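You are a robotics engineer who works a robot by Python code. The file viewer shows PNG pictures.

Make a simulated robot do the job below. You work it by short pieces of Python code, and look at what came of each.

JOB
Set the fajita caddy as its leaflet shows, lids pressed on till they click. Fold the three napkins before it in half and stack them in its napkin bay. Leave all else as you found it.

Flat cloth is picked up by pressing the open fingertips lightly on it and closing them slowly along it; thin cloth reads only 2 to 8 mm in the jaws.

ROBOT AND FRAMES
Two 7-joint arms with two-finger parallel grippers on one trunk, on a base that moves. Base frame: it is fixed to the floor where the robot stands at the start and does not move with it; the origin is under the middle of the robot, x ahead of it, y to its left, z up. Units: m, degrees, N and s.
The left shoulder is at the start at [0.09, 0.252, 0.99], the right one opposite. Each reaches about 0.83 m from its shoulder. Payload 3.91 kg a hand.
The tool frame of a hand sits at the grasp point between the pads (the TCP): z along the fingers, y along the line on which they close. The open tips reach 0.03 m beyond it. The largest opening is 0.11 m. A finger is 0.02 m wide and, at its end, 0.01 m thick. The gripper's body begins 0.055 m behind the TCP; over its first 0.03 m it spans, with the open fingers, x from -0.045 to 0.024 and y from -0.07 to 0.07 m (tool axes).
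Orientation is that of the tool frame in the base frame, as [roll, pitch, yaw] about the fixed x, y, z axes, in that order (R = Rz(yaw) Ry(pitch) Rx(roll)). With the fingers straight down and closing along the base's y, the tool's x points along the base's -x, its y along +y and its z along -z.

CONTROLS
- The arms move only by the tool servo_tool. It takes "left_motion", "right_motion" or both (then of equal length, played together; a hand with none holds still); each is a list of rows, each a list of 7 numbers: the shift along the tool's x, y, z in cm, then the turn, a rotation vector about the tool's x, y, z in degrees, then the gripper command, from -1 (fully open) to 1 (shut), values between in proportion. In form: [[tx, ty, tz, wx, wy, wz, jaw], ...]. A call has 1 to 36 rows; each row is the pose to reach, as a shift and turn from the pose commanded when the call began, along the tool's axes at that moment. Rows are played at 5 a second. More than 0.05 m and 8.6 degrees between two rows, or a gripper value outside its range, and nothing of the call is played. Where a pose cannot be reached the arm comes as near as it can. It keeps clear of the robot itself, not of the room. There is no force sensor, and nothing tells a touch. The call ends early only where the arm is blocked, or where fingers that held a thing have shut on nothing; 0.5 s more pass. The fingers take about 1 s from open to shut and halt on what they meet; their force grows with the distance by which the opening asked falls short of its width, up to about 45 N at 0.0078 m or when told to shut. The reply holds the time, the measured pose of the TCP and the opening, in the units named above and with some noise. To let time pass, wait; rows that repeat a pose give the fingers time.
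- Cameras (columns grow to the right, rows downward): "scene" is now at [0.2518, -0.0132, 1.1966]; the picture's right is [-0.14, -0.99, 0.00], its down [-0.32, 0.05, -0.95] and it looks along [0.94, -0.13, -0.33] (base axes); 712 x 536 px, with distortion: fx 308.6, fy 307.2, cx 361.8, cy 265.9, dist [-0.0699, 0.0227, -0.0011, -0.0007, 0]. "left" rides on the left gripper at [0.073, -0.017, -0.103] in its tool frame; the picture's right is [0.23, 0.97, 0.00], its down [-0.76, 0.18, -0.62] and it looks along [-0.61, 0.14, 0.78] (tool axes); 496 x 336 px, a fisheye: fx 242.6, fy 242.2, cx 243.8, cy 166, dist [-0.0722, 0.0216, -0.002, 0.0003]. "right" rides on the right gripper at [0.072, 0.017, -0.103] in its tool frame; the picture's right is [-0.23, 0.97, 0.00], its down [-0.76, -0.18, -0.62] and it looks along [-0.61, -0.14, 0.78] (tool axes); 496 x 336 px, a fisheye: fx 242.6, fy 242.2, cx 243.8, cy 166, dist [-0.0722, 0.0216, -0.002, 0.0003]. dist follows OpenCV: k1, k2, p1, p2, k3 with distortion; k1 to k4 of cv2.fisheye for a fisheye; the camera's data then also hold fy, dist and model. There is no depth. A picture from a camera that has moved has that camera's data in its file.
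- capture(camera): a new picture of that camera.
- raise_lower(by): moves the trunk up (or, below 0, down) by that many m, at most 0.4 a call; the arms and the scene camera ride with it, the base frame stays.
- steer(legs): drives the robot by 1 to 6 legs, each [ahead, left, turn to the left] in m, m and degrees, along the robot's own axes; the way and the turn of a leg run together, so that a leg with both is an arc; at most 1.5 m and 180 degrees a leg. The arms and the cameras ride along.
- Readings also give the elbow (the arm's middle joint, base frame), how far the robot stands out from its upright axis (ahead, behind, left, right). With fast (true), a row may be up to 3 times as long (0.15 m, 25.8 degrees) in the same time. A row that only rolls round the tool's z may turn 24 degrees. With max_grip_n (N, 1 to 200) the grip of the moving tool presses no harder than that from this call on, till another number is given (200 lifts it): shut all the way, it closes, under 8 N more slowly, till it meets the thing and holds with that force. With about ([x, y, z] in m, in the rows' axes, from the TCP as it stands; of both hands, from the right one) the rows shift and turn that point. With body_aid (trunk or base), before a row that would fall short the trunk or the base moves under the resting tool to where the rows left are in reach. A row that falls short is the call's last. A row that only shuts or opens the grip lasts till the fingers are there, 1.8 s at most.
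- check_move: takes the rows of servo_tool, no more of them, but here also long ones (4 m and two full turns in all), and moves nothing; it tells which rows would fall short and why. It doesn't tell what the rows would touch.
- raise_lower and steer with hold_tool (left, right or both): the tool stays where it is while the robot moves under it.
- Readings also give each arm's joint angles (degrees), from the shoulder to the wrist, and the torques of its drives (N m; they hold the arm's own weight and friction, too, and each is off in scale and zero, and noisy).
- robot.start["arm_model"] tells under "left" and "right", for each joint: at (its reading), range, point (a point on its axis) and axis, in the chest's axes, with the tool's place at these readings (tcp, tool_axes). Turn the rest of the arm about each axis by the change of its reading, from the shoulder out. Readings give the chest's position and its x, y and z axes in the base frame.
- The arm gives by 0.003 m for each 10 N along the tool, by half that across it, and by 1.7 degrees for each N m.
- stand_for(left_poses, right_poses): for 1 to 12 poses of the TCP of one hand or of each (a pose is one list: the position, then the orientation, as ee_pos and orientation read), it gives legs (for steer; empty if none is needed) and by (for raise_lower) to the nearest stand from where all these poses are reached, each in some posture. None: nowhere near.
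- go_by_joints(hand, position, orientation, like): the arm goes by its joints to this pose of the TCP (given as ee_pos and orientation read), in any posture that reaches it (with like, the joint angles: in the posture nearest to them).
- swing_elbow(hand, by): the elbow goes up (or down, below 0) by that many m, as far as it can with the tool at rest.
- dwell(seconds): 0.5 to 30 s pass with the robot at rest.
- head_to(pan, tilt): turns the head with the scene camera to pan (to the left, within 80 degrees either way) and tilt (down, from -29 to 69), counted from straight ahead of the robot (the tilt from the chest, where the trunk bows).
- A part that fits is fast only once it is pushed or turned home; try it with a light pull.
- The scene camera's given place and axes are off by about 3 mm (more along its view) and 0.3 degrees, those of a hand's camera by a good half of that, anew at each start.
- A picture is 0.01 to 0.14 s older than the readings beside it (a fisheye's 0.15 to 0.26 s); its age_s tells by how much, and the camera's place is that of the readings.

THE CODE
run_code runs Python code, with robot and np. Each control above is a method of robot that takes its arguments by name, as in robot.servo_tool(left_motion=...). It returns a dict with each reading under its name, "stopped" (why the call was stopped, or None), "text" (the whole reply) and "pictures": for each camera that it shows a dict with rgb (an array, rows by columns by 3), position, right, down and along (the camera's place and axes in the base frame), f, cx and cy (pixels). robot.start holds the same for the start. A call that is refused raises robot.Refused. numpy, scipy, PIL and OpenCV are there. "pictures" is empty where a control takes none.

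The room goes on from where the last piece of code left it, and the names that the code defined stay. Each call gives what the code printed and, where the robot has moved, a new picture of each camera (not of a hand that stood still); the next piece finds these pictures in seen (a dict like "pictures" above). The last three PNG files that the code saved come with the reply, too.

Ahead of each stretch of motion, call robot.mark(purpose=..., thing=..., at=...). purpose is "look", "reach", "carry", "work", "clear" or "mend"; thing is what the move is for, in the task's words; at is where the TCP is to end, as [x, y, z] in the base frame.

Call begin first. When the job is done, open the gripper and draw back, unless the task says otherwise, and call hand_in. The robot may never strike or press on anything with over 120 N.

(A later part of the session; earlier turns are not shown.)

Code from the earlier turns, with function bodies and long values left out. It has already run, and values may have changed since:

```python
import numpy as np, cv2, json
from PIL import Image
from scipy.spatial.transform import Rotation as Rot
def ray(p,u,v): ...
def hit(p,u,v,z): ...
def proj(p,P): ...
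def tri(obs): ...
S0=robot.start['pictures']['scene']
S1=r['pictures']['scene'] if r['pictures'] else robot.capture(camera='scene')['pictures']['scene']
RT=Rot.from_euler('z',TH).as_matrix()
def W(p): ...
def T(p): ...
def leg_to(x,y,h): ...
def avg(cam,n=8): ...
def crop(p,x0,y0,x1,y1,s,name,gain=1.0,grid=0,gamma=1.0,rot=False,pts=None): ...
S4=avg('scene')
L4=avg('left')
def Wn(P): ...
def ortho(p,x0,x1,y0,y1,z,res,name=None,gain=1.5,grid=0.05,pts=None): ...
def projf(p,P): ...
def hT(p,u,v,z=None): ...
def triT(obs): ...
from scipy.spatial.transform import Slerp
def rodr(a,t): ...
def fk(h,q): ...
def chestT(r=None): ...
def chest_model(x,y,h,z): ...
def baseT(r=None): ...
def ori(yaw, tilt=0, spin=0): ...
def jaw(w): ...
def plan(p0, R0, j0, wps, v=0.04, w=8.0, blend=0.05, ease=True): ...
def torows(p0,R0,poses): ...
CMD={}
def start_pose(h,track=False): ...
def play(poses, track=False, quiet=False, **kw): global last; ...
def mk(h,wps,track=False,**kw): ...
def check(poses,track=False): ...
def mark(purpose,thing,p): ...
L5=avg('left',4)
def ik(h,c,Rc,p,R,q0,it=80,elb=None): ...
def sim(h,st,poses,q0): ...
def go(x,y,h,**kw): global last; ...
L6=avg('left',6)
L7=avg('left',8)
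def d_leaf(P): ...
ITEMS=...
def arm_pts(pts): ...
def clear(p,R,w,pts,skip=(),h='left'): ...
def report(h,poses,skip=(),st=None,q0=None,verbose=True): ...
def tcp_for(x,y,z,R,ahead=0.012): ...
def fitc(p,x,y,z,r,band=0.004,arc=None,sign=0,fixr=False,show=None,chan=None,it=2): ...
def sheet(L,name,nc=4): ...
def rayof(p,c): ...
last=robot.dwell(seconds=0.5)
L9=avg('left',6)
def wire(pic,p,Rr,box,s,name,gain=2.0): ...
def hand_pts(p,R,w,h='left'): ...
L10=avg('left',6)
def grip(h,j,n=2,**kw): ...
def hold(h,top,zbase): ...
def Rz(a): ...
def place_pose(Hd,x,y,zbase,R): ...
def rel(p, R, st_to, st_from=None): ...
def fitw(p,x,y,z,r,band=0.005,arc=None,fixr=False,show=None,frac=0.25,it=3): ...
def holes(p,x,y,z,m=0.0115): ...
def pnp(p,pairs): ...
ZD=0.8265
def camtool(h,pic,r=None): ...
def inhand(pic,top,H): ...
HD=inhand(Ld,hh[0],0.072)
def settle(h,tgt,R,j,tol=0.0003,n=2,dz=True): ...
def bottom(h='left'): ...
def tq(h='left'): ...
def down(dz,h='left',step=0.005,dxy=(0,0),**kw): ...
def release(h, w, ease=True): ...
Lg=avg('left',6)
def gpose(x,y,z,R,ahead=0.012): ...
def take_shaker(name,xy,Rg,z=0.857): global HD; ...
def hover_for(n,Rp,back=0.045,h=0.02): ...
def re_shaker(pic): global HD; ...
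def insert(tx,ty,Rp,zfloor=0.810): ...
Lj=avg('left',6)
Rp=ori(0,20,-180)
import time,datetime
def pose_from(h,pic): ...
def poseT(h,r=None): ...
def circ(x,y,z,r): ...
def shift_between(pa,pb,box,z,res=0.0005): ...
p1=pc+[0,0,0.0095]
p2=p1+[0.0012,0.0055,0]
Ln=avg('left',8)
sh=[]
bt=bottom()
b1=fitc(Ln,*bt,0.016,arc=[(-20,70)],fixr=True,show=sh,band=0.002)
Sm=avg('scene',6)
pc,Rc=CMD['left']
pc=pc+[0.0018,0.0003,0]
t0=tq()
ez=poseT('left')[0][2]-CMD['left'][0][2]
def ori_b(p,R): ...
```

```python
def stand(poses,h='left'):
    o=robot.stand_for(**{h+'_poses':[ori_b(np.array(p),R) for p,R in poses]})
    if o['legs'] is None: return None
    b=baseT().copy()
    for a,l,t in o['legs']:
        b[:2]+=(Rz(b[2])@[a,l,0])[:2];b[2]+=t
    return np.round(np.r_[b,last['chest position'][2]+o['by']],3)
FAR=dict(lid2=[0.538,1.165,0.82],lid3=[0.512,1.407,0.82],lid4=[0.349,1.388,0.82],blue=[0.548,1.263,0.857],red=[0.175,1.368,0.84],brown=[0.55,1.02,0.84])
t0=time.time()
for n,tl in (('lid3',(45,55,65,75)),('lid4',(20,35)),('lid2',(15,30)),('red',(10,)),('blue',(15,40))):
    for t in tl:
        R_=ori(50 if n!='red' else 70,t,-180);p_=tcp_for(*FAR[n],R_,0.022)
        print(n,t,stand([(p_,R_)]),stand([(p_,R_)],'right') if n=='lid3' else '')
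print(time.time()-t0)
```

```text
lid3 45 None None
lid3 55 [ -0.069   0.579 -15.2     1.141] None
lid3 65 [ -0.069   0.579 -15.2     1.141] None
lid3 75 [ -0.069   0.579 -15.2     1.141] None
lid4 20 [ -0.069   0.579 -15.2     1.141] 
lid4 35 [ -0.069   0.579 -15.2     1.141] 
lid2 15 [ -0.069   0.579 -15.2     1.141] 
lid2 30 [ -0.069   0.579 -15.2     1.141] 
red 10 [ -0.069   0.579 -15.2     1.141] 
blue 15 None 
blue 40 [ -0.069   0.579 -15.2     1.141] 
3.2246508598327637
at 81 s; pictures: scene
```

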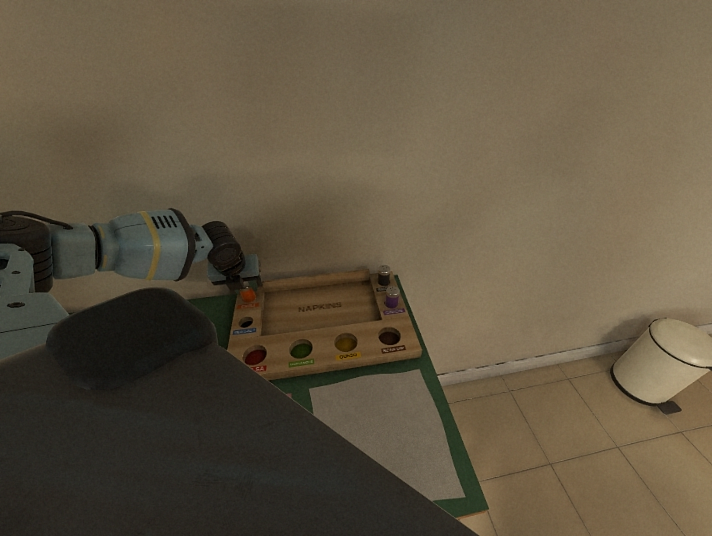

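```python
LEAF=dict(o=np.array([0.328,0.874,0.80]),s=np.array([-0.6205,0.7842,0]),n=np.array([0.7842,0.6205,0]),w=0.4215,lean=0.1485,h=0.2575)
LEAF0={k:np.copy(v) for k,v in LEAF.items()}
def leaf_grip(L,phi,side,s=0.21,depth=0.008):
    up=L['n']*L['lean']+np.array([0,0,L['h']]);H=np.linalg.norm(up);up=up/H
    z=-up*np.cos(np.radians(phi))+L['s']*np.sin(np.radians(phi));nb=np.cross(L['s'],up)*side
    R=np.array([np.cross(nb,z),nb,z]).T
    return L['o']+L['s']*s+up*(H-depth),R,up
stA=(-0.14,0.56,-20)
for phi in (-25,0,25):
  for side in (1,-1):
    g_,R_,up=leaf_grip(LEAF,phi,side)
    ps=plan(np.array([0.45,0.8,1.15]),ori(20,20,-180),0,[(g_+up*0.06,R_,jaw(.04)),(g_,R_,jaw(.04))])
    print(phi,side,'camera toward',R_[:,0].round(2),end=' ');report('left',ps,st=(*stA,1.241),q0=[114,76,-92,98,55,-81,-108])
ortho(L5,-1.1,0.1,0.8,1.5,0.80,0.0012,'a.png',gain=1.8,grid=0.1)
ortho(S0,-1.1,0.1,0.8,1.5,0.81,0.0012,'b.png',gain=1.3,grid=0.1)
```

```text
-25 1 camera toward [-0.73  0.58 -0.37] {'leafH': (0.016, 16), 'leafA': (0.08, 18), 'wall': (0.141, 0), 'item': (0.259, 18, 'lid2')} ikerr 0.0002 q [ 108.  101. -100.   61.  126. -103.  -63.] elb [0.051 1.112 1.228]
-25 -1 camera toward [ 0.73 -0.58  0.37] {'leafH': (0.015, 9), 'leafA': (0.126, 11), 'wall': (0.142, 0), 'item': (0.259, 11, 'lid2')} ikerr 0.22 q [ 165.  120. -117.  105.  107. -113. -170.] elb [0.02  1.091 1.104]
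0 1 camera toward [-0.62  0.78  0.  ] {'leafH': (0.016, 15), 'leafA': (0.092, 17), 'wall': (0.141, 0), 'item': (0.259, 17, 'blue')} ikerr 0.0232 q [ 108.   94.  -98.   63.  106. -113.  -60.] elb [0.09  1.1   1.233]
0 -1 camera toward [ 0.62 -0.78  0.  ] {'leafH': (0.015, 10), 'leafA': (0.135, 12), 'wall': (0.138, 0), 'item': (0.259, 12, 'blue')} ikerr 0.2363 q [ 147.  107. -120.  108.  106. -113. -170.] elb [0.043 1.109 1.177]
25 1 camera toward [-0.4   0.84  0.37] {'leafH': (0.016, 14), 'leafA': (0.078, 16), 'wall': (0.125, 12), 'item': (0.253, 16, 'blue')} ikerr 0.0364 q [ 139.   82. -145.   62.   98. -113.  -63.] elb [0.145 1.072 1.255]
25 -1 camera toward [ 0.4  -0.84 -0.37] {'leafH': (0.015, 12), 'leafA': (0.121, 14), 'wall': (0.123, 5), 'item': (0.239, 14, 'brown')} ikerr 0.2518 q [  81.   95.  -75.  112.  104. -113. -170.] elb [0.088 1.101 1.243]
at 81 s; pictures: a.png, b.png
```

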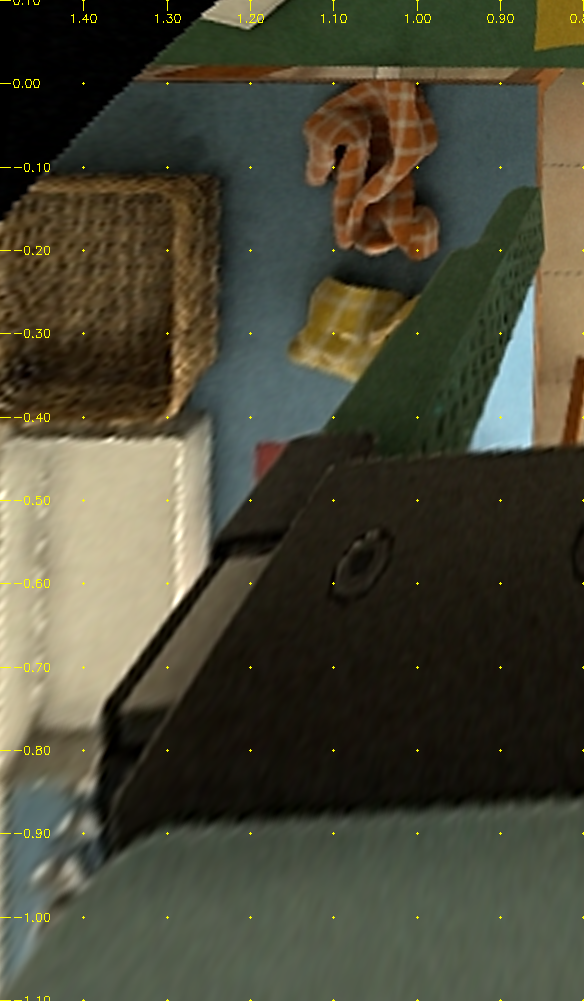

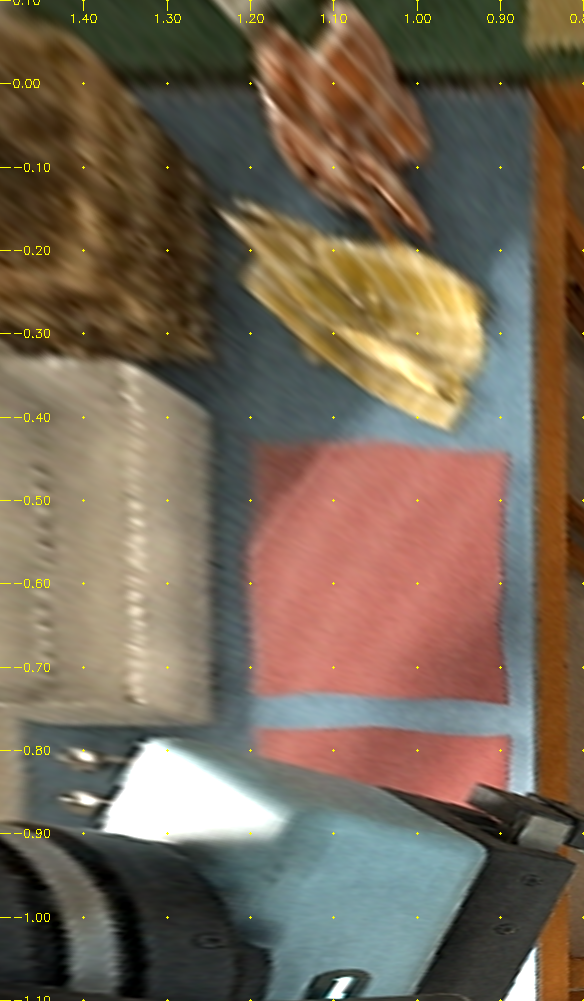

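```python
def plan(p0,R0,j0,wps,v=0.04,w=8.0,blend=0.05,ease=True,still=False):
    P=[np.array(p0,float)]+[np.array(x[0],float) for x in wps];Rs=[R0]+[x[1] for x in wps];J=[j0]+[x[2] for x in wps]
    rs=Rot.from_matrix(np.array(Rs))
    d=[max(np.linalg.norm(P[i+1]-P[i])/v,np.degrees((rs[i].inv()*rs[i+1]).magnitude())/w,abs(J[i+1]-J[i])/0.5,1e-3) for i in range(len(wps))]
    s=np.r_[0,np.cumsum(d)];L=s[-1];sl=Slerp(s,rs);P=np.array(P)
    if ease and L>2.0:
        tail=[0.6,0.3,0.08] if still else [0.4]
        k=max(0,int(np.ceil(L-0.6-sum(tail))));st=np.array([0.6]+[1.0]*k+tail)
    else:
        st=np.ones(max(1,int(np.ceil(L-1e-6))))
    ts=np.cumsum(st)/st.sum()*L
    out=[]
    for t in ts:
        t=min(t,L); b=min(blend/v,t,L-t)
        tt=np.linspace(t-b,t+b,9)
        p=np.array([np.interp(tt,s,P[:,k]).mean() for k in range(3)])
        out.append((p,sl(t).as_matrix(),float(np.interp(t,s,J))))
    if still: out.append(out[-1])
    return out
gL,RL,upL=leaf_grip(LEAF,-22,1)
mark('clear','orange shaker',poseT('left')[0]+[0,0,0.09])
p0=release('left',0.056)
mid,Rm=rel(np.array([0.36,0.98,1.2]),ori(30,0,-110),stA)
tr=mk('left',[(p0+[-0.003,0,0.085],Rp,jaw(.056)),(mid,Rm,jaw(.05))],track=True,v=0.046,blend=0.04)
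print(mid);res,q,_=report('left',tr,skip=('orange',));print(check({'left':tr},True))
t2=plan(np.array([0.36,0.98,1.2]),ori(30,0,-110),jaw(.05),[(gL+upL*0.075,RL,jaw(.04)),(gL,RL,jaw(.04))])
report('left',t2,st=(*stA,1.241),q0=q)
mark('reach','leaflet',gL)
play({'left':tr},track=True)
go(*stA)
```

```text
[0.4549 0.4287 1.2   ]
{'leafH': (0.453, 0), 'leafA': (0.342, 2), 'wall': (0.025, 0), 'item': (0.237, 0, 'lid1')} ikerr 0.0026 q [  36.   94.    1.   99.   98. -113.  -50.] elb [0.27  0.644 1.268]
every row is in reach
{'leafH': (0.017, 9), 'leafA': (0.098, 9), 'wall': (0.19, 7), 'item': (0.259, 9, 'lid2')} ikerr 0.0002 q [ 47. 103. -61.  61. 142. -95. -71.] elb [0.07  1.103 1.283]
left n 13 at [0.4552 0.427  1.1992] err [ 0.2 -1.7 -0.8] rot 0.3 w 0.05 q [95.6, 89.8, -55.8, 99.7, 94.8, -116.3, -49.3] elb [0.2766 0.6391 1.2501] chest z 1.2417
base [ -0.1356   0.565  -21.    ] None t 90.9 [0.51, 0.28, 0.64, 0.54]
at 91 s; pictures: scene, right, left
```

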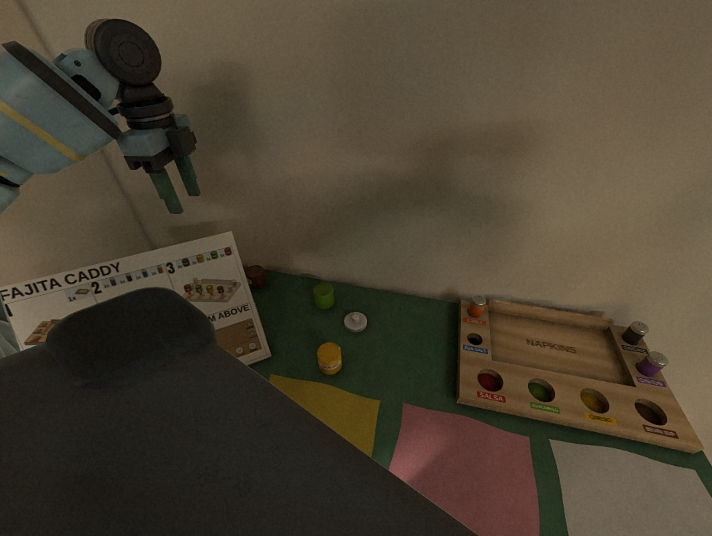

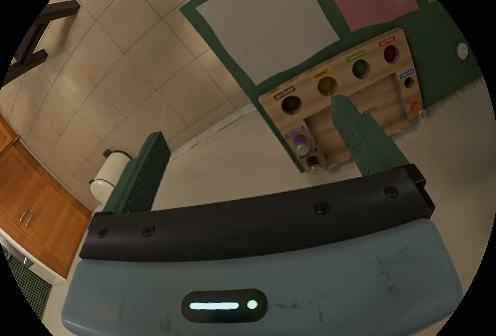

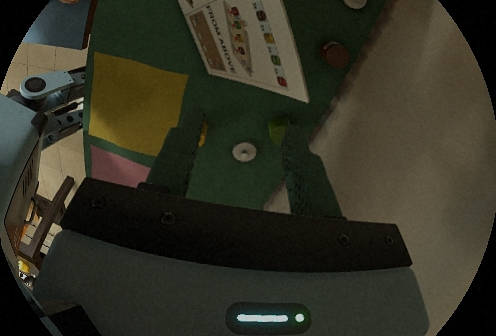

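```python
Lo=avg('left',8);So=avg('scene',6)
crop(Lo,0,0,160,260,5,'a.png',2.2,10)
crop(Lo,170,0,400,160,5,'b.png',2.2,10)
print(T(Lo['position']),triT([(Lo,309,102),(So,231.5,231.5)]),hT(Lo,309,102,1.0575),hT(Lo,209.5,72.5,0.80),hT(Lo,283,0,1.0575))
tr=mk('left',[(gL+upL*0.10+[0,0,0.01],RL,jaw(.044)),(gL+upL*0.06,RL,jaw(.04))],still=True,blend=0.02)
report('left',tr+[(gL,RL,jaw(.04))]);print(check({'left':tr+[(gL,RL,jaw(.04)),(gL+[0,0,0.14],RL,jaw(.04))]}))
```

```text
[0.3434 1.0413 1.3014] (array([0.4479, 0.9728, 1.0653]), array([0.002, 0.002])) [0.4493 0.9718 1.0575] [0.329  0.8785 0.8   ] [0.3747 1.0638 1.0575]
{'leafH': (0.016, 11), 'leafA': (0.105, 11), 'wall': (0.175, 6), 'item': (0.259, 11, 'lid2')} ikerr 0.0002 q [ 37. 107. -60.  64. 150. -91. -74.] elb [0.079 1.102 1.307]
every row is in reach
at 91 s; pictures: scene, a.png, b.png
```

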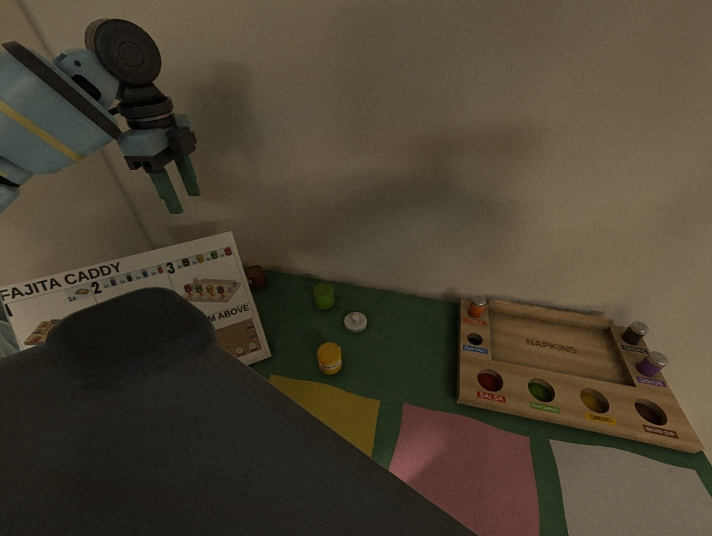

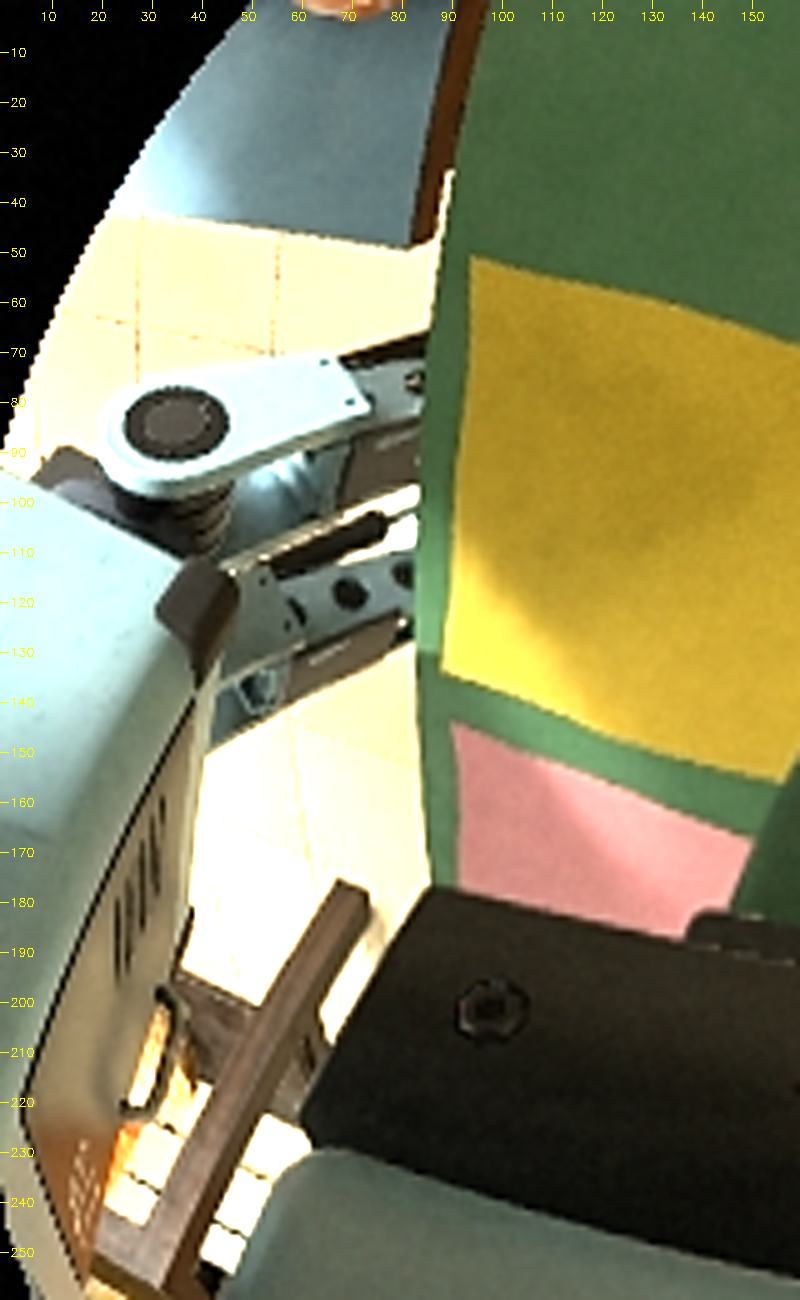

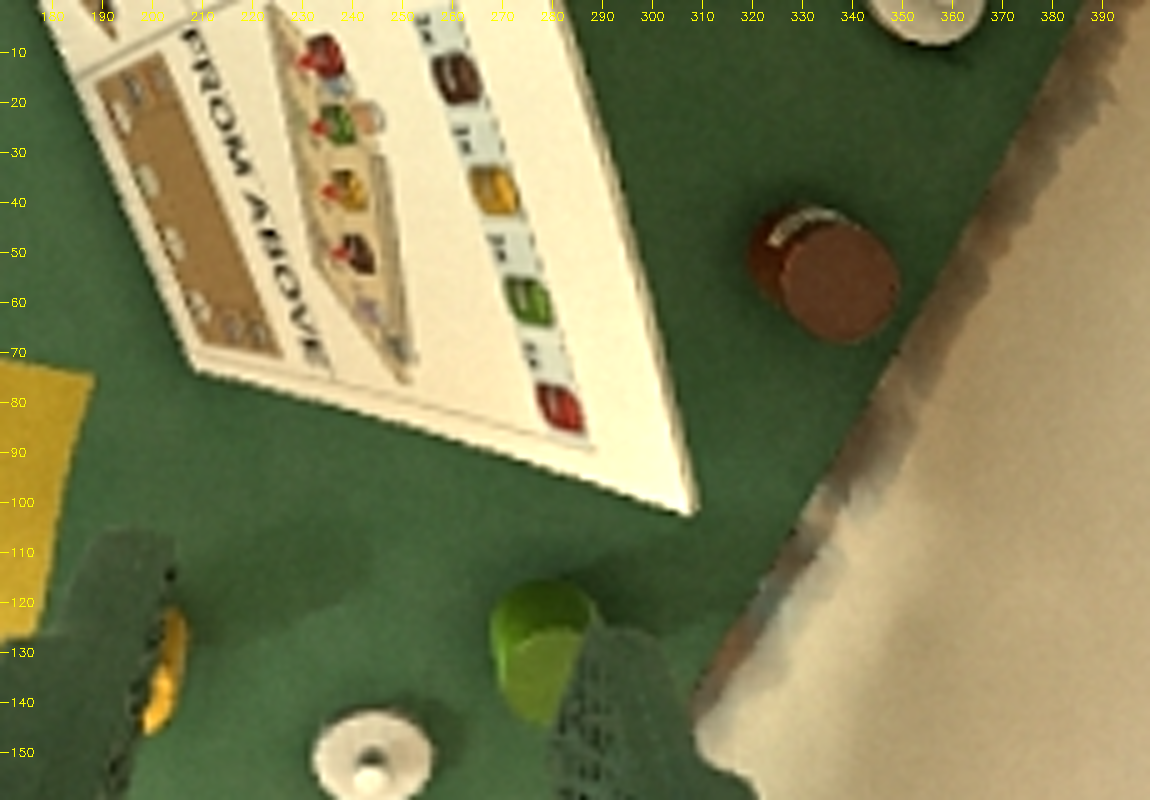

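```python
b=baseT()
def inrobot(P,b): return Rz(-b[2])@(np.array(P)-[b[0],b[1],0])
for nm,uv in dict(hipL=(35,84),torso_corner=(46,120),torso_corner2=(38,182),thighL=(72,80),thighL2=(84,95)).items():
    print(nm,[inrobot(hT(Lo,*uv,z),b).round(3).tolist() for z in (.65,.75,.8,.85,.9,.95,1.0)])
play({'left':tr})
Lp=avg('left',8)
up=upL;E=np.array([LEAF['o']+up*0.297+LEAF['s']*s for s in np.linspace(0,0.42,22)]);B=np.array([LEAF['o']+LEAF['s']*s for s in np.linspace(0,0.42,22)])
crop(Lp,0,0,496,336,3,'a.png',2.0,50,pts=list(projf(Lp,Wn(np.vstack([E,B])))))
```

```text
hipL [[-0.229, -0.015, 0.65], [-0.152, 0.082, 0.75], [-0.113, 0.13, 0.8], [-0.074, 0.179, 0.85], [-0.035, 0.227, 0.9], [0.004, 0.276, 0.95], [0.042, 0.324, 1.0]]
torso_corner [[-0.119, -0.137, 0.65], [-0.058, -0.021, 0.75], [-0.028, 0.037, 0.8], [0.003, 0.095, 0.85], [0.033, 0.152, 0.9], [0.063, 0.21, 0.95], [0.094, 0.268, 1.0]]
torso_corner2 [[-0.112, -0.609, 0.65], [-0.053, -0.421, 0.75], [-0.023, -0.327, 0.8], [0.007, -0.233, 0.85], [0.037, -0.139, 0.9], [0.067, -0.045, 0.95], [0.097, 0.049, 1.0]]
thighL [[-0.05, 0.111, 0.65], [0.0, 0.189, 0.75], [0.025, 0.228, 0.8], [0.05, 0.266, 0.85], [0.075, 0.305, 0.9], [0.1, 0.344, 0.95], [0.125, 0.383, 1.0]]
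thighL2 [[0.023, 0.091, 0.65], [0.062, 0.171, 0.75], [0.081, 0.212, 0.8], [0.101, 0.252, 0.85], [0.12, 0.292, 0.9], [0.14, 0.333, 0.95], [0.159, 0.373, 1.0]]
left n 11 at [0.3352 1.1466 1.1041] err [ 0.7 -0.3  1.6] rot 0.3 w 0.041 q [36.3, 102.0, -43.7, 51.2, 139.7, -104.5, -70.2] elb [0.0955 1.0983 1.29  ] chest z 1.2413
at 95 s; pictures: scene, left, a.png
```

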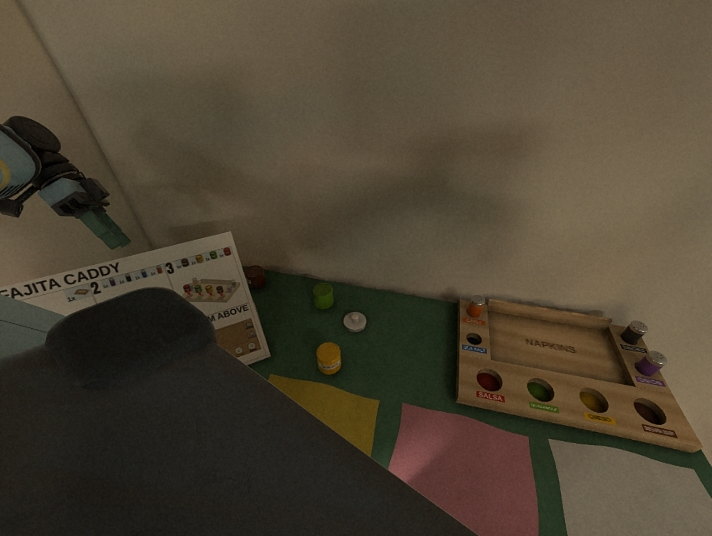

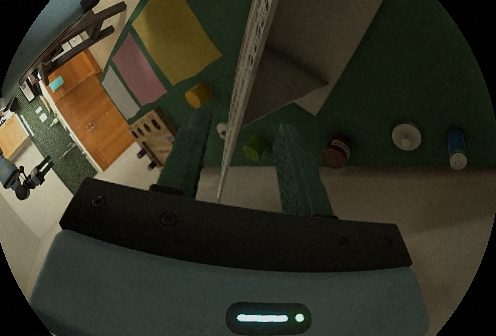

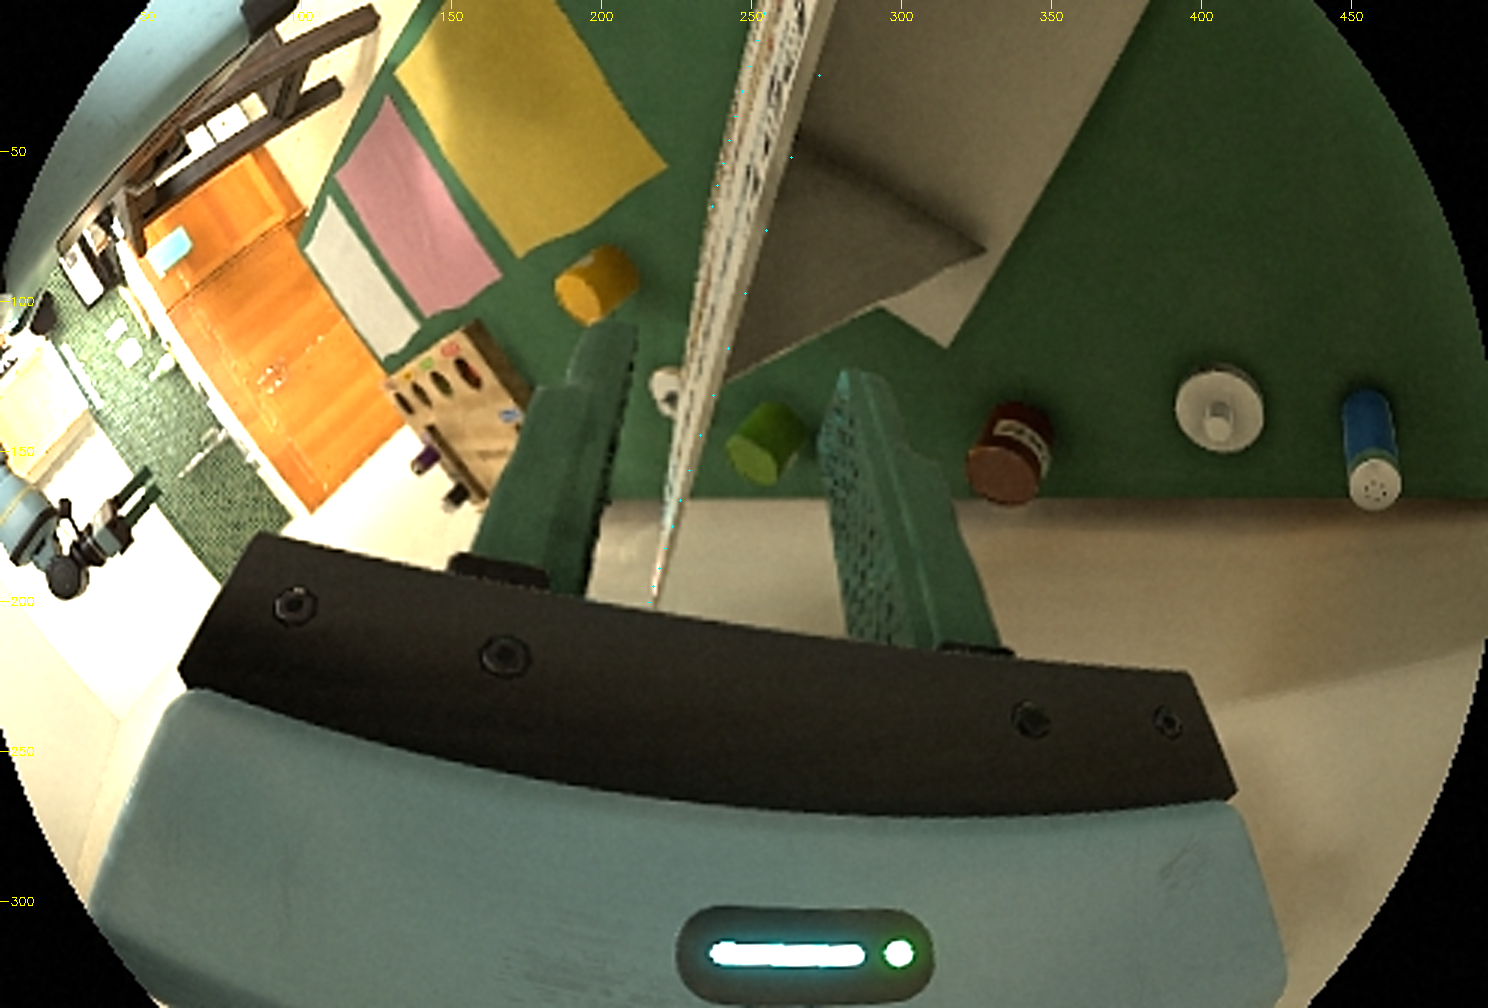

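```python
gL2=gL-RL[:,1]*0.001
mark('reach','leaflet',gL2)
ps=mk('left',[(gL2,RL,jaw(.03))],v=0.03)+[(gL2,RL,jaw(.012)),(gL2,RL,1.0)]
play({'left':ps},max_grip_n=40)
Lq=avg('left',4);Sq=avg('scene',4);p1=poseT('left');t1=tq()
print(last['left_gripper_width'],t1)
```

```text
left n 6 at [0.3094 1.1273 1.0508] err [-1.  -0.5 -0.3] rot 0.6 w 0.0028 q [40.4, 106.6, -62.3, 64.5, 148.9, -91.0, -73.5] elb [0.0761 1.1024 1.3048] chest z 1.2413
0.0028 [ 1.39 18.71  6.5  -2.54  0.56 -0.38 -0.28]
at 97 s; pictures: scene, left
```

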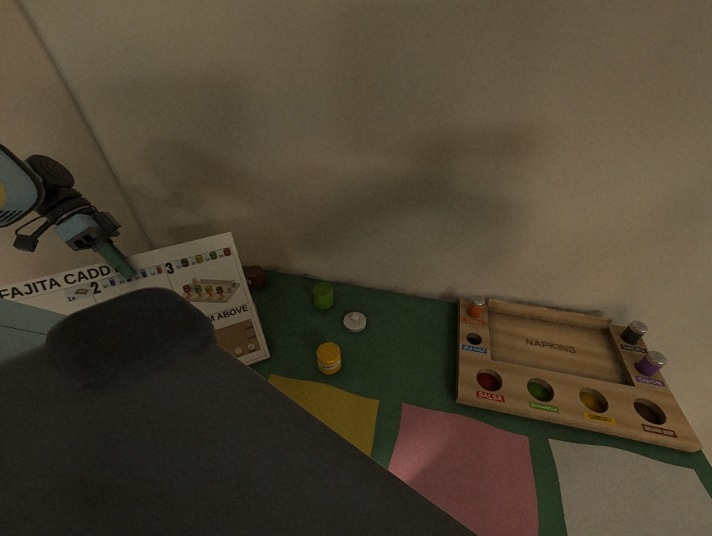

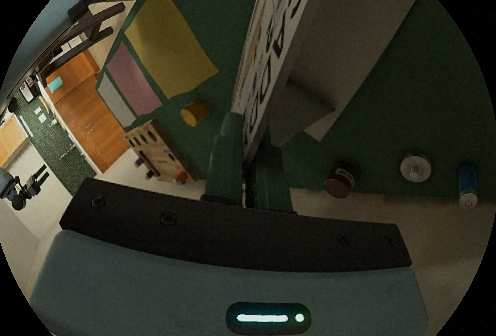

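```python
mark('carry','leaflet',gL2+[0,0,0.006])
pc,Rc=CMD['left'];play({'left':[(pc+[0,0,0.003],Rc,1),(pc+[0,0,0.006],Rc,1),(pc+[0,0,0.006],Rc,1)]},track=True)
print(tq()-t1,poseT('left')[0]-p1[0])
Sr=avg('scene',4)
v=[cv2.resize(np.clip(P_['rgbf'][220:380,180:300]*2,0,255).astype(np.uint8),None,fx=4,fy=4,interpolation=cv2.INTER_CUBIC) for P_ in (So,Sq,Sr)]
Image.fromarray(np.hstack(v)).save('a.png')
```

```text
left n 3 at [0.31   1.1277 1.0555] err [-0.4 -0.1 -1.5] rot 0.1 w 0.0028 q [40.7, 107.0, -62.0, 64.6, 148.9, -91.3, -73.6] elb [0.0737 1.1025 1.3081] chest z 1.2413
[ 1.37  0.63 -0.68 -0.1   0.19 -0.38  0.21] [0.0006 0.0004 0.0047]
at 98 s; pictures: scene, left, a.png
```

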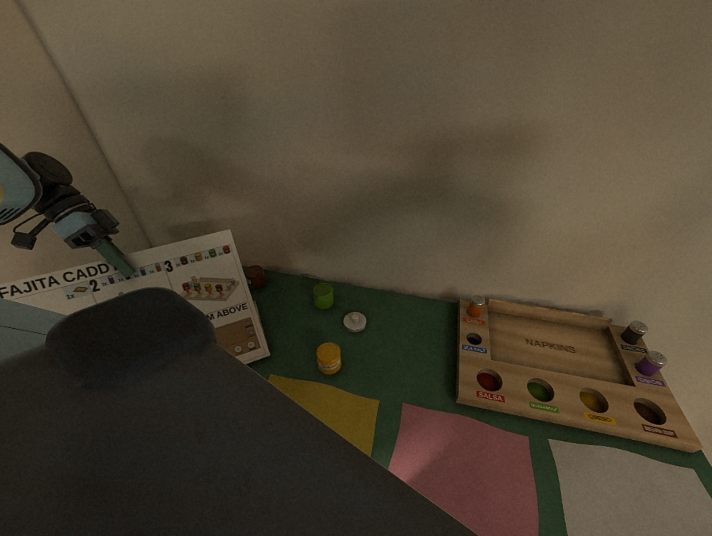

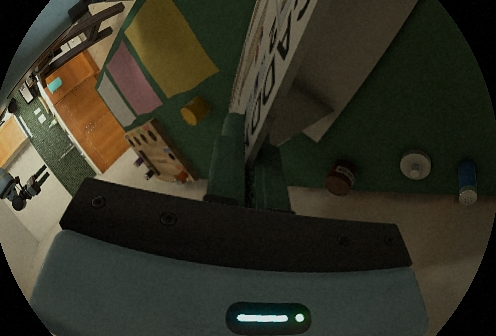

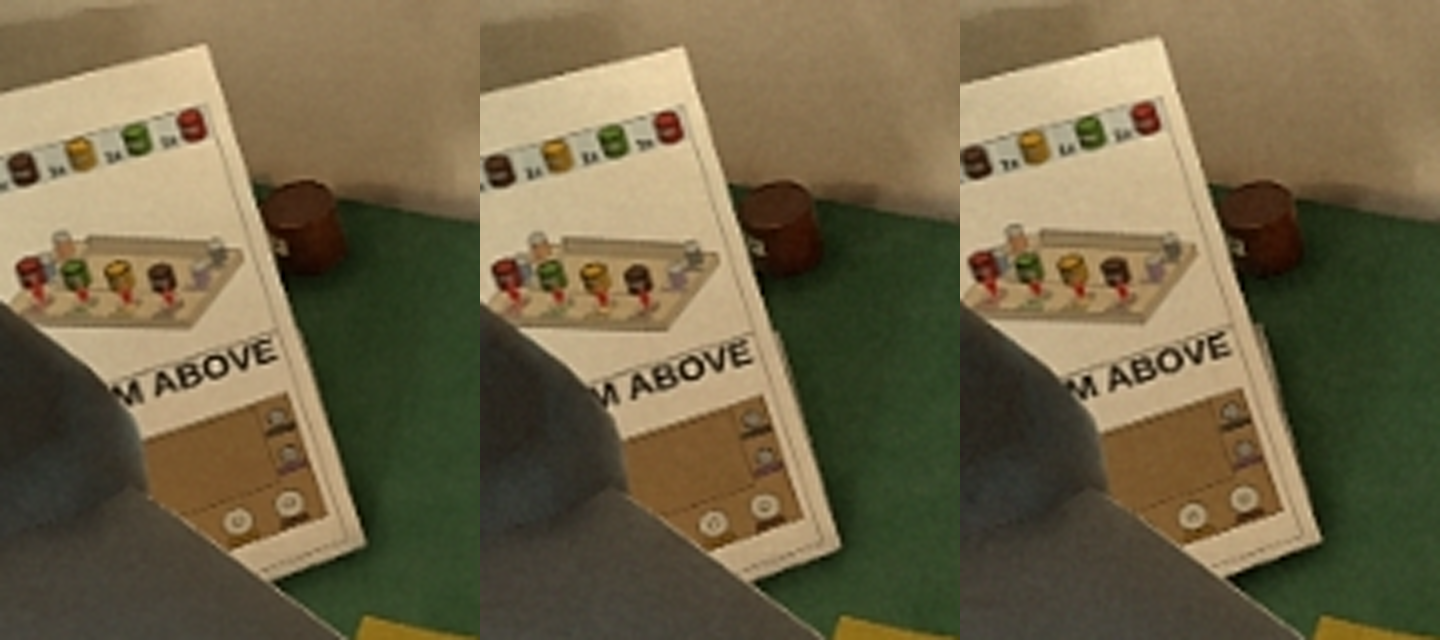

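```python
LG=dict(p=p1[0].copy(),R=p1[1].copy(),base=baseT().copy(),q=last['left_joint angles'])
pc,Rc=CMD['left']
tr=mk('left',[(pc+[0,0,0.125],Rc,1)],track=True,v=0.035)
print(check({'left':tr},True))
mark('carry','leaflet',[-0.66,1.085,1.053])
play({'left':tr},track=True)
Sr=avg('scene',2);crop(Sr,0,100,400,420,3,'a.png',1.8,50)
b=baseT();dh=90-np.degrees(np.arctan2(0.6205,0.7842));v=Rz(dh)@(poseT('left')[0]-[b[0],b[1],0])
stL=(-0.66-v[0],1.085-v[1],b[2]+dh);print(stL)
```

```text
every row is in reach
left n 5 at [0.3097 1.1285 1.1815] err [-0.7  0.7 -0.6] rot 0.3 w 0.0028 q [37.8, 114.3, -46.9, 61.4, 149.0, -105.3, -66.5] elb [0.0614 1.0923 1.3509] chest z 1.2411
(np.float64(-0.49393490024447906), np.float64(0.3858806529258203), np.float64(30.547114507022222))
at 99 s; pictures: scene, left, a.png
```

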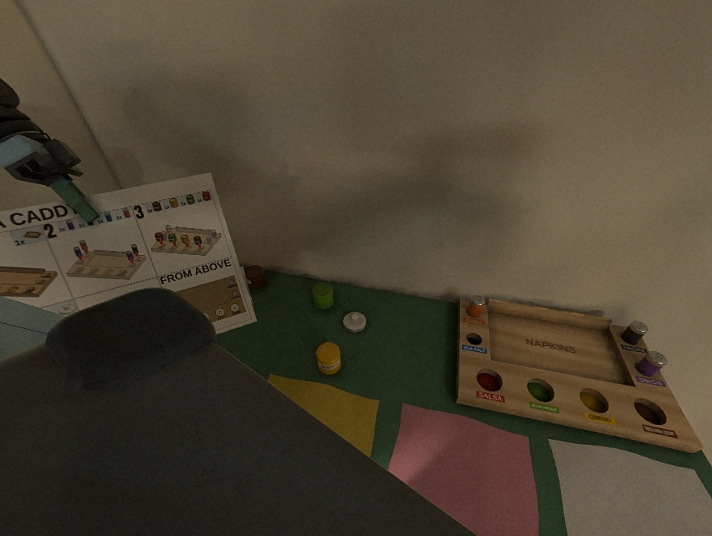

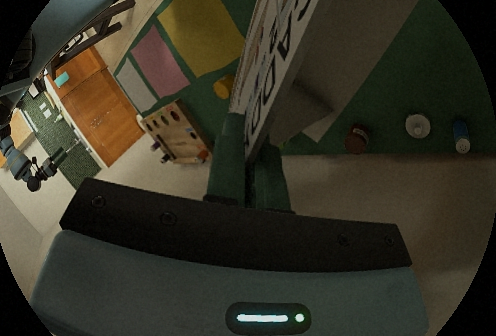

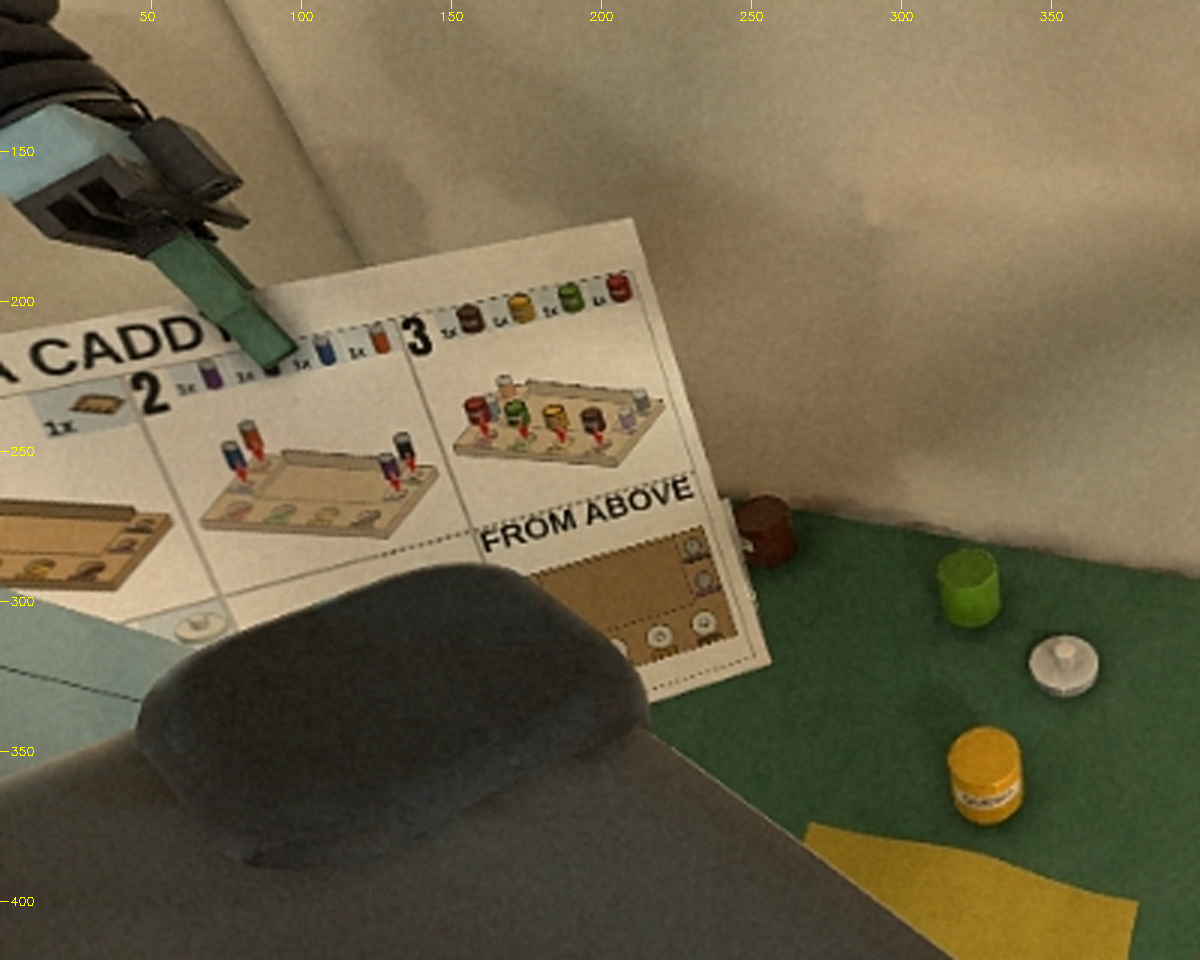

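```python
go(*stL)
print(poseT('left')[0],last['left_gripper_width'])
Ls=avg('left',3);Ss=avg('scene',3)
crop(Ls,0,0,496,336,2,'a.png',1.5,50)
```

```text
base [-0.4929  0.3878 31.5   ] None t 102.2 [0.51, 0.28, 0.86, 0.54]
[-0.6704  1.0822  1.1814] 0.0028
at 102 s; pictures: scene, right, left, a.png
```

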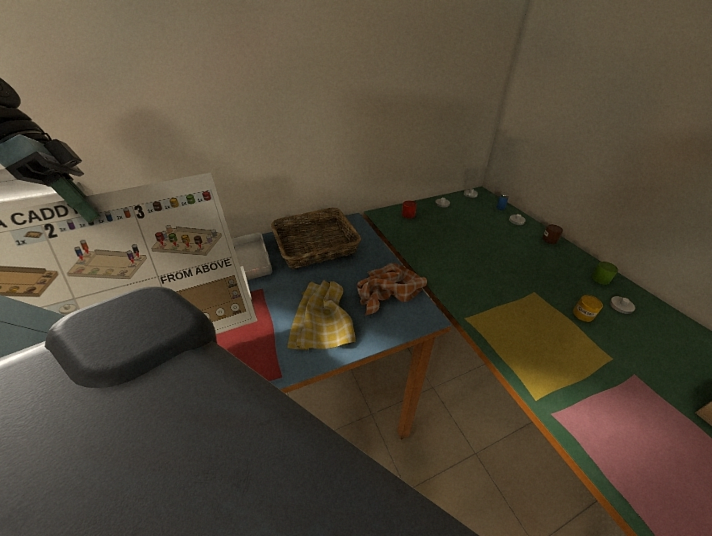

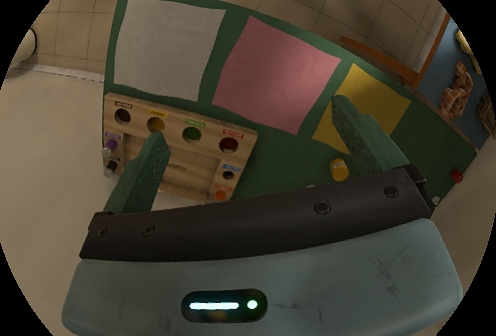

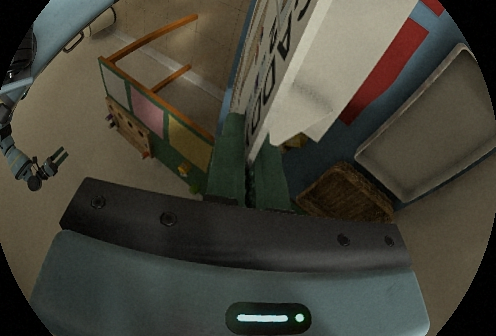

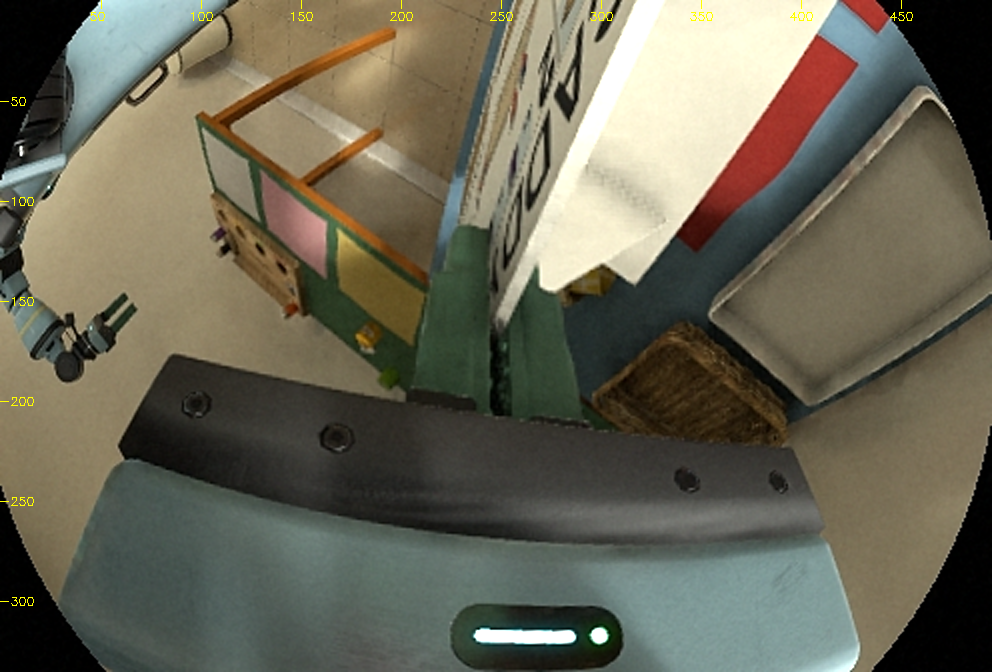

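```python
print('blue leg foot',hT(Ss,405,439,0.0),'blue corner',hT(Ss,453,326,0.81))
p,Rr=poseT('left')
tr=mk('left',[(np.r_[p[:2],1.060],Rr,1)],v=0.035)+[(np.r_[p[:2],z],Rr,1) for z in (1.055,1.051,1.0495)]
t1=tq();play({'left':tr});print(tq()-t1)
Ls=avg('left',3);Ss2=avg('scene',3)
crop(Ss2,100,180,400,420,4,'a.png',1.5,50)
```

```text
blue leg foot [-0.0404  0.8899  0.    ] blue corner [-0.01    0.8518  0.81  ]
left n 8 at [-0.6703  1.0829  1.0506] err [0.1 0.7 1.1] rot 0.7 w 0.0028 q [42.3, 106.0, -62.6, 63.8, 147.4, -92.0, -73.1] elb [-0.792   0.8814  1.3009] chest z 1.2412
[-0.96 -3.73 -1.18  0.13  0.    0.07 -0.27]
at 104 s; pictures: scene, left, a.png
```

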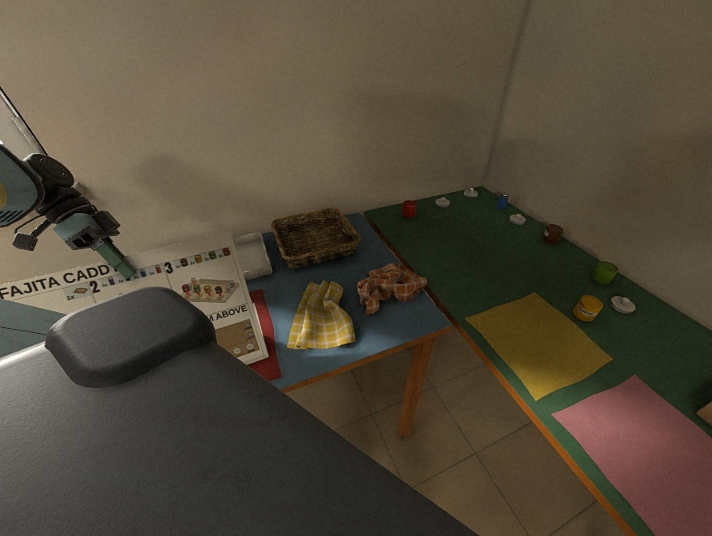

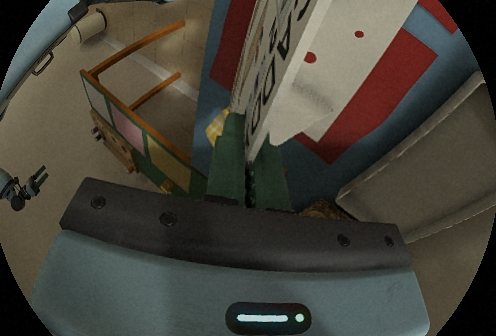

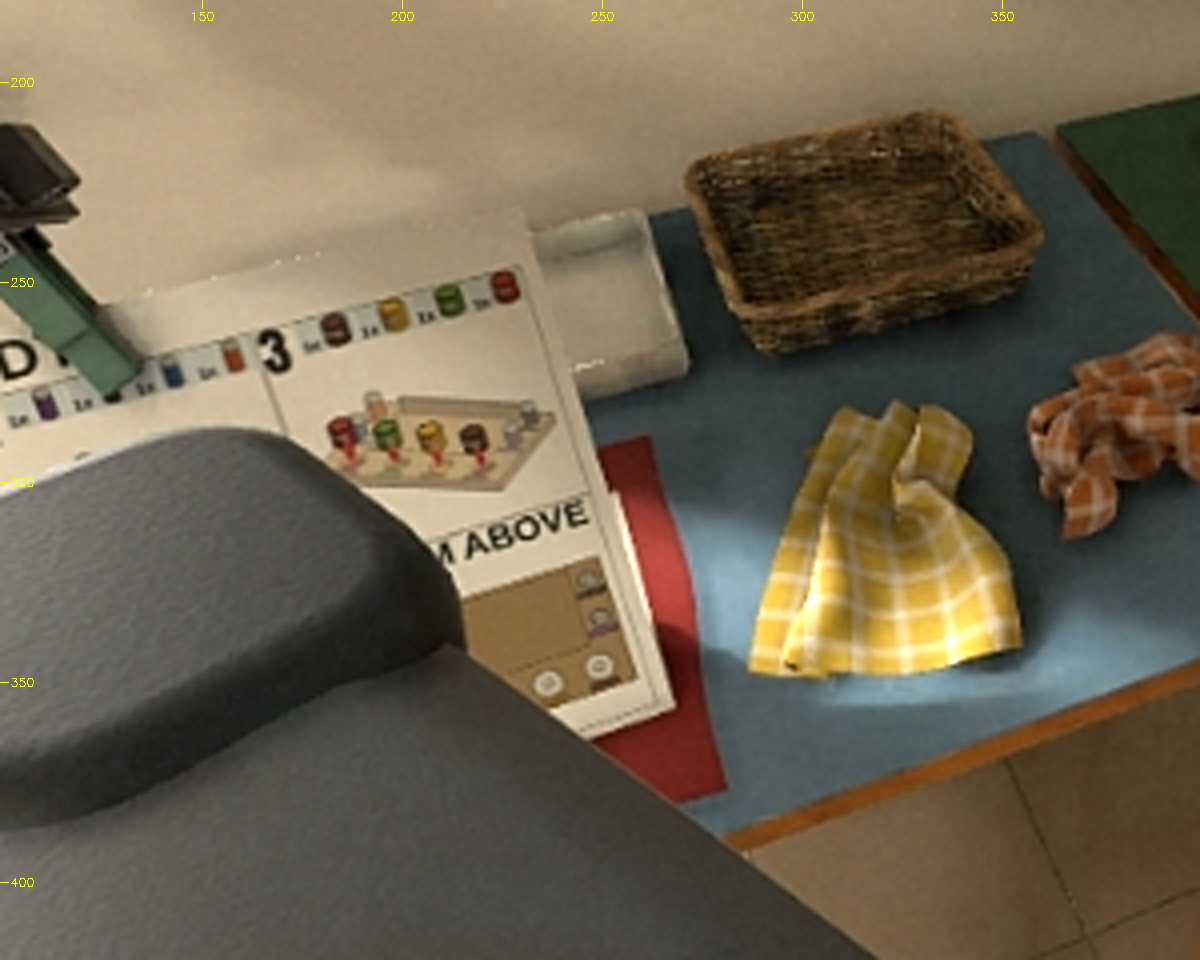

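```python
LS=dict(p=poseT('left')[0],R=poseT('left')[1],base=baseT().copy(),q=last['left_joint angles'])
LEAF=dict(o=np.array([LS['p'][0]+0.21,LS['p'][1]-0.145,0.80]),s=np.array([-1.,0,0]),n=np.array([0,1.,0]),w=0.4215,lean=0.1485,h=0.2575)
stF=(-0.068,0.588,-12);ZF=1.11
upN=np.array([0,0.5,0.866]);pc,Rc=CMD['left']
Rg=ori(42,25,-180);gB=gpose(0.548,1.263,0.859,Rg)
midF=np.array([0.47,1.17,1.17]);mid,Rm=rel(midF,Rg,stF);print(mid)
tr=plan(LS['p'],Rc,jaw(.04),[(LS['p']+upN*0.085,Rc,jaw(.04)),(mid,Rm,jaw(.056))],v=0.04,blend=0.02)
res,q,_=report('left',tr);print(check({'left':tr},True))
t2=plan(midF-[0,0,1.241-ZF],Rg,jaw(.056),[(gB+[0,0,.06],Rg,jaw(.056)),(gB,Rg,jaw(.056))])
res,q2,_=report('left',t2,st=(*stF,ZF),q0=q,skip=('blue',))
Rp=ori(-30,25,-180)
t3=plan(gB,Rg,1,[(gB+[0,0,.1],Rg,1),(np.array([0.46,0.8,0.98]),ori(5,25,-180),1),(np.array([0.47,0.415,0.95]),Rp,1),(np.array([0.47,0.415,0.875]),Rp,1)])
report('left',t3,st=(*stF,ZF),q0=q2,skip=('blue',))
for nm,yw,tl in (('lid3',52,42),('lid4',60,20),('red',76,10),('lid2',35,15)):
    R_=ori(yw,tl,-180);g_=tcp_for(*FAR[nm],R_,0.025);print(nm,end=' ');report('left',plan(gB+[0,0,.1],Rg,0,[(g_+[0,0,.06],R_,jaw(.04)),(g_,R_,jaw(.04))]),st=(*stF,ZF),q0=q2,skip=(nm,'blue'))
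```

```text
[-0.5033  1.1802  1.17  ]
{'leafH': (0.016, 0), 'leafA': (0.117, 0), 'wall': (0.228, 2), 'item': (0.701, 17, 'red')} ikerr 0.0002 q [  13.  103.    3.   87.   83.  -78. -127.] elb [-0.747  0.905  1.315]
every row is in reach
{'leafH': (0.855, 0), 'leafA': (0.489, 0), 'wall': (0.063, 6), 'item': (0.05, 6, 'lid2')} ikerr 0.0002 q [  57.   71.  -13.   59.   54.  -75. -150.] elb [0.192 1.109 1.017]
{'leafH': (0.859, 12), 'leafA': (0.496, 6), 'wall': (0.064, 0), 'item': (0.049, 26, 'orange')} ikerr 0.0002 q [  92.    4.  -68.   85.   43.  -91. -129.] elb [0.345 0.75  0.975]
lid3 {'leafH': (0.895, 4), 'leafA': (0.496, 3), 'wall': (0.059, 5), 'item': (0.055, 6, 'lid4')} ikerr 0.0002 q [  46.   73.  -10.   43.   51.  -48. -149.] elb [0.172 1.118 1.014]
lid4 {'leafH': (0.778, 7), 'leafA': (0.481, 7), 'wall': (0.039, 7), 'item': (0.079, 8, 'red')} ikerr 0.0001 q [  50.  105.  -67.   64.  113.  -43. -147.] elb [0.1   1.146 1.158]
red {'leafH': (0.62, 11), 'leafA': (0.416, 11), 'wall': (0.035, 12), 'item': (0.089, 7, 'lid4')} ikerr 0.0002 q [  70.  124.  -94.   81.  120.  -47. -143.] elb [-0.006  1.133  1.214]
lid2 {'leafH': (0.922, 2), 'leafA': (0.498, 0), 'wall': (0.054, 3), 'item': (0.06, 5, 'brown')} ikerr 0.0001 q [  51.   70.  -14.   73.   60.  -84. -145.] elb [0.186 1.108 1.003]
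at 104 s; pictures: scene
```

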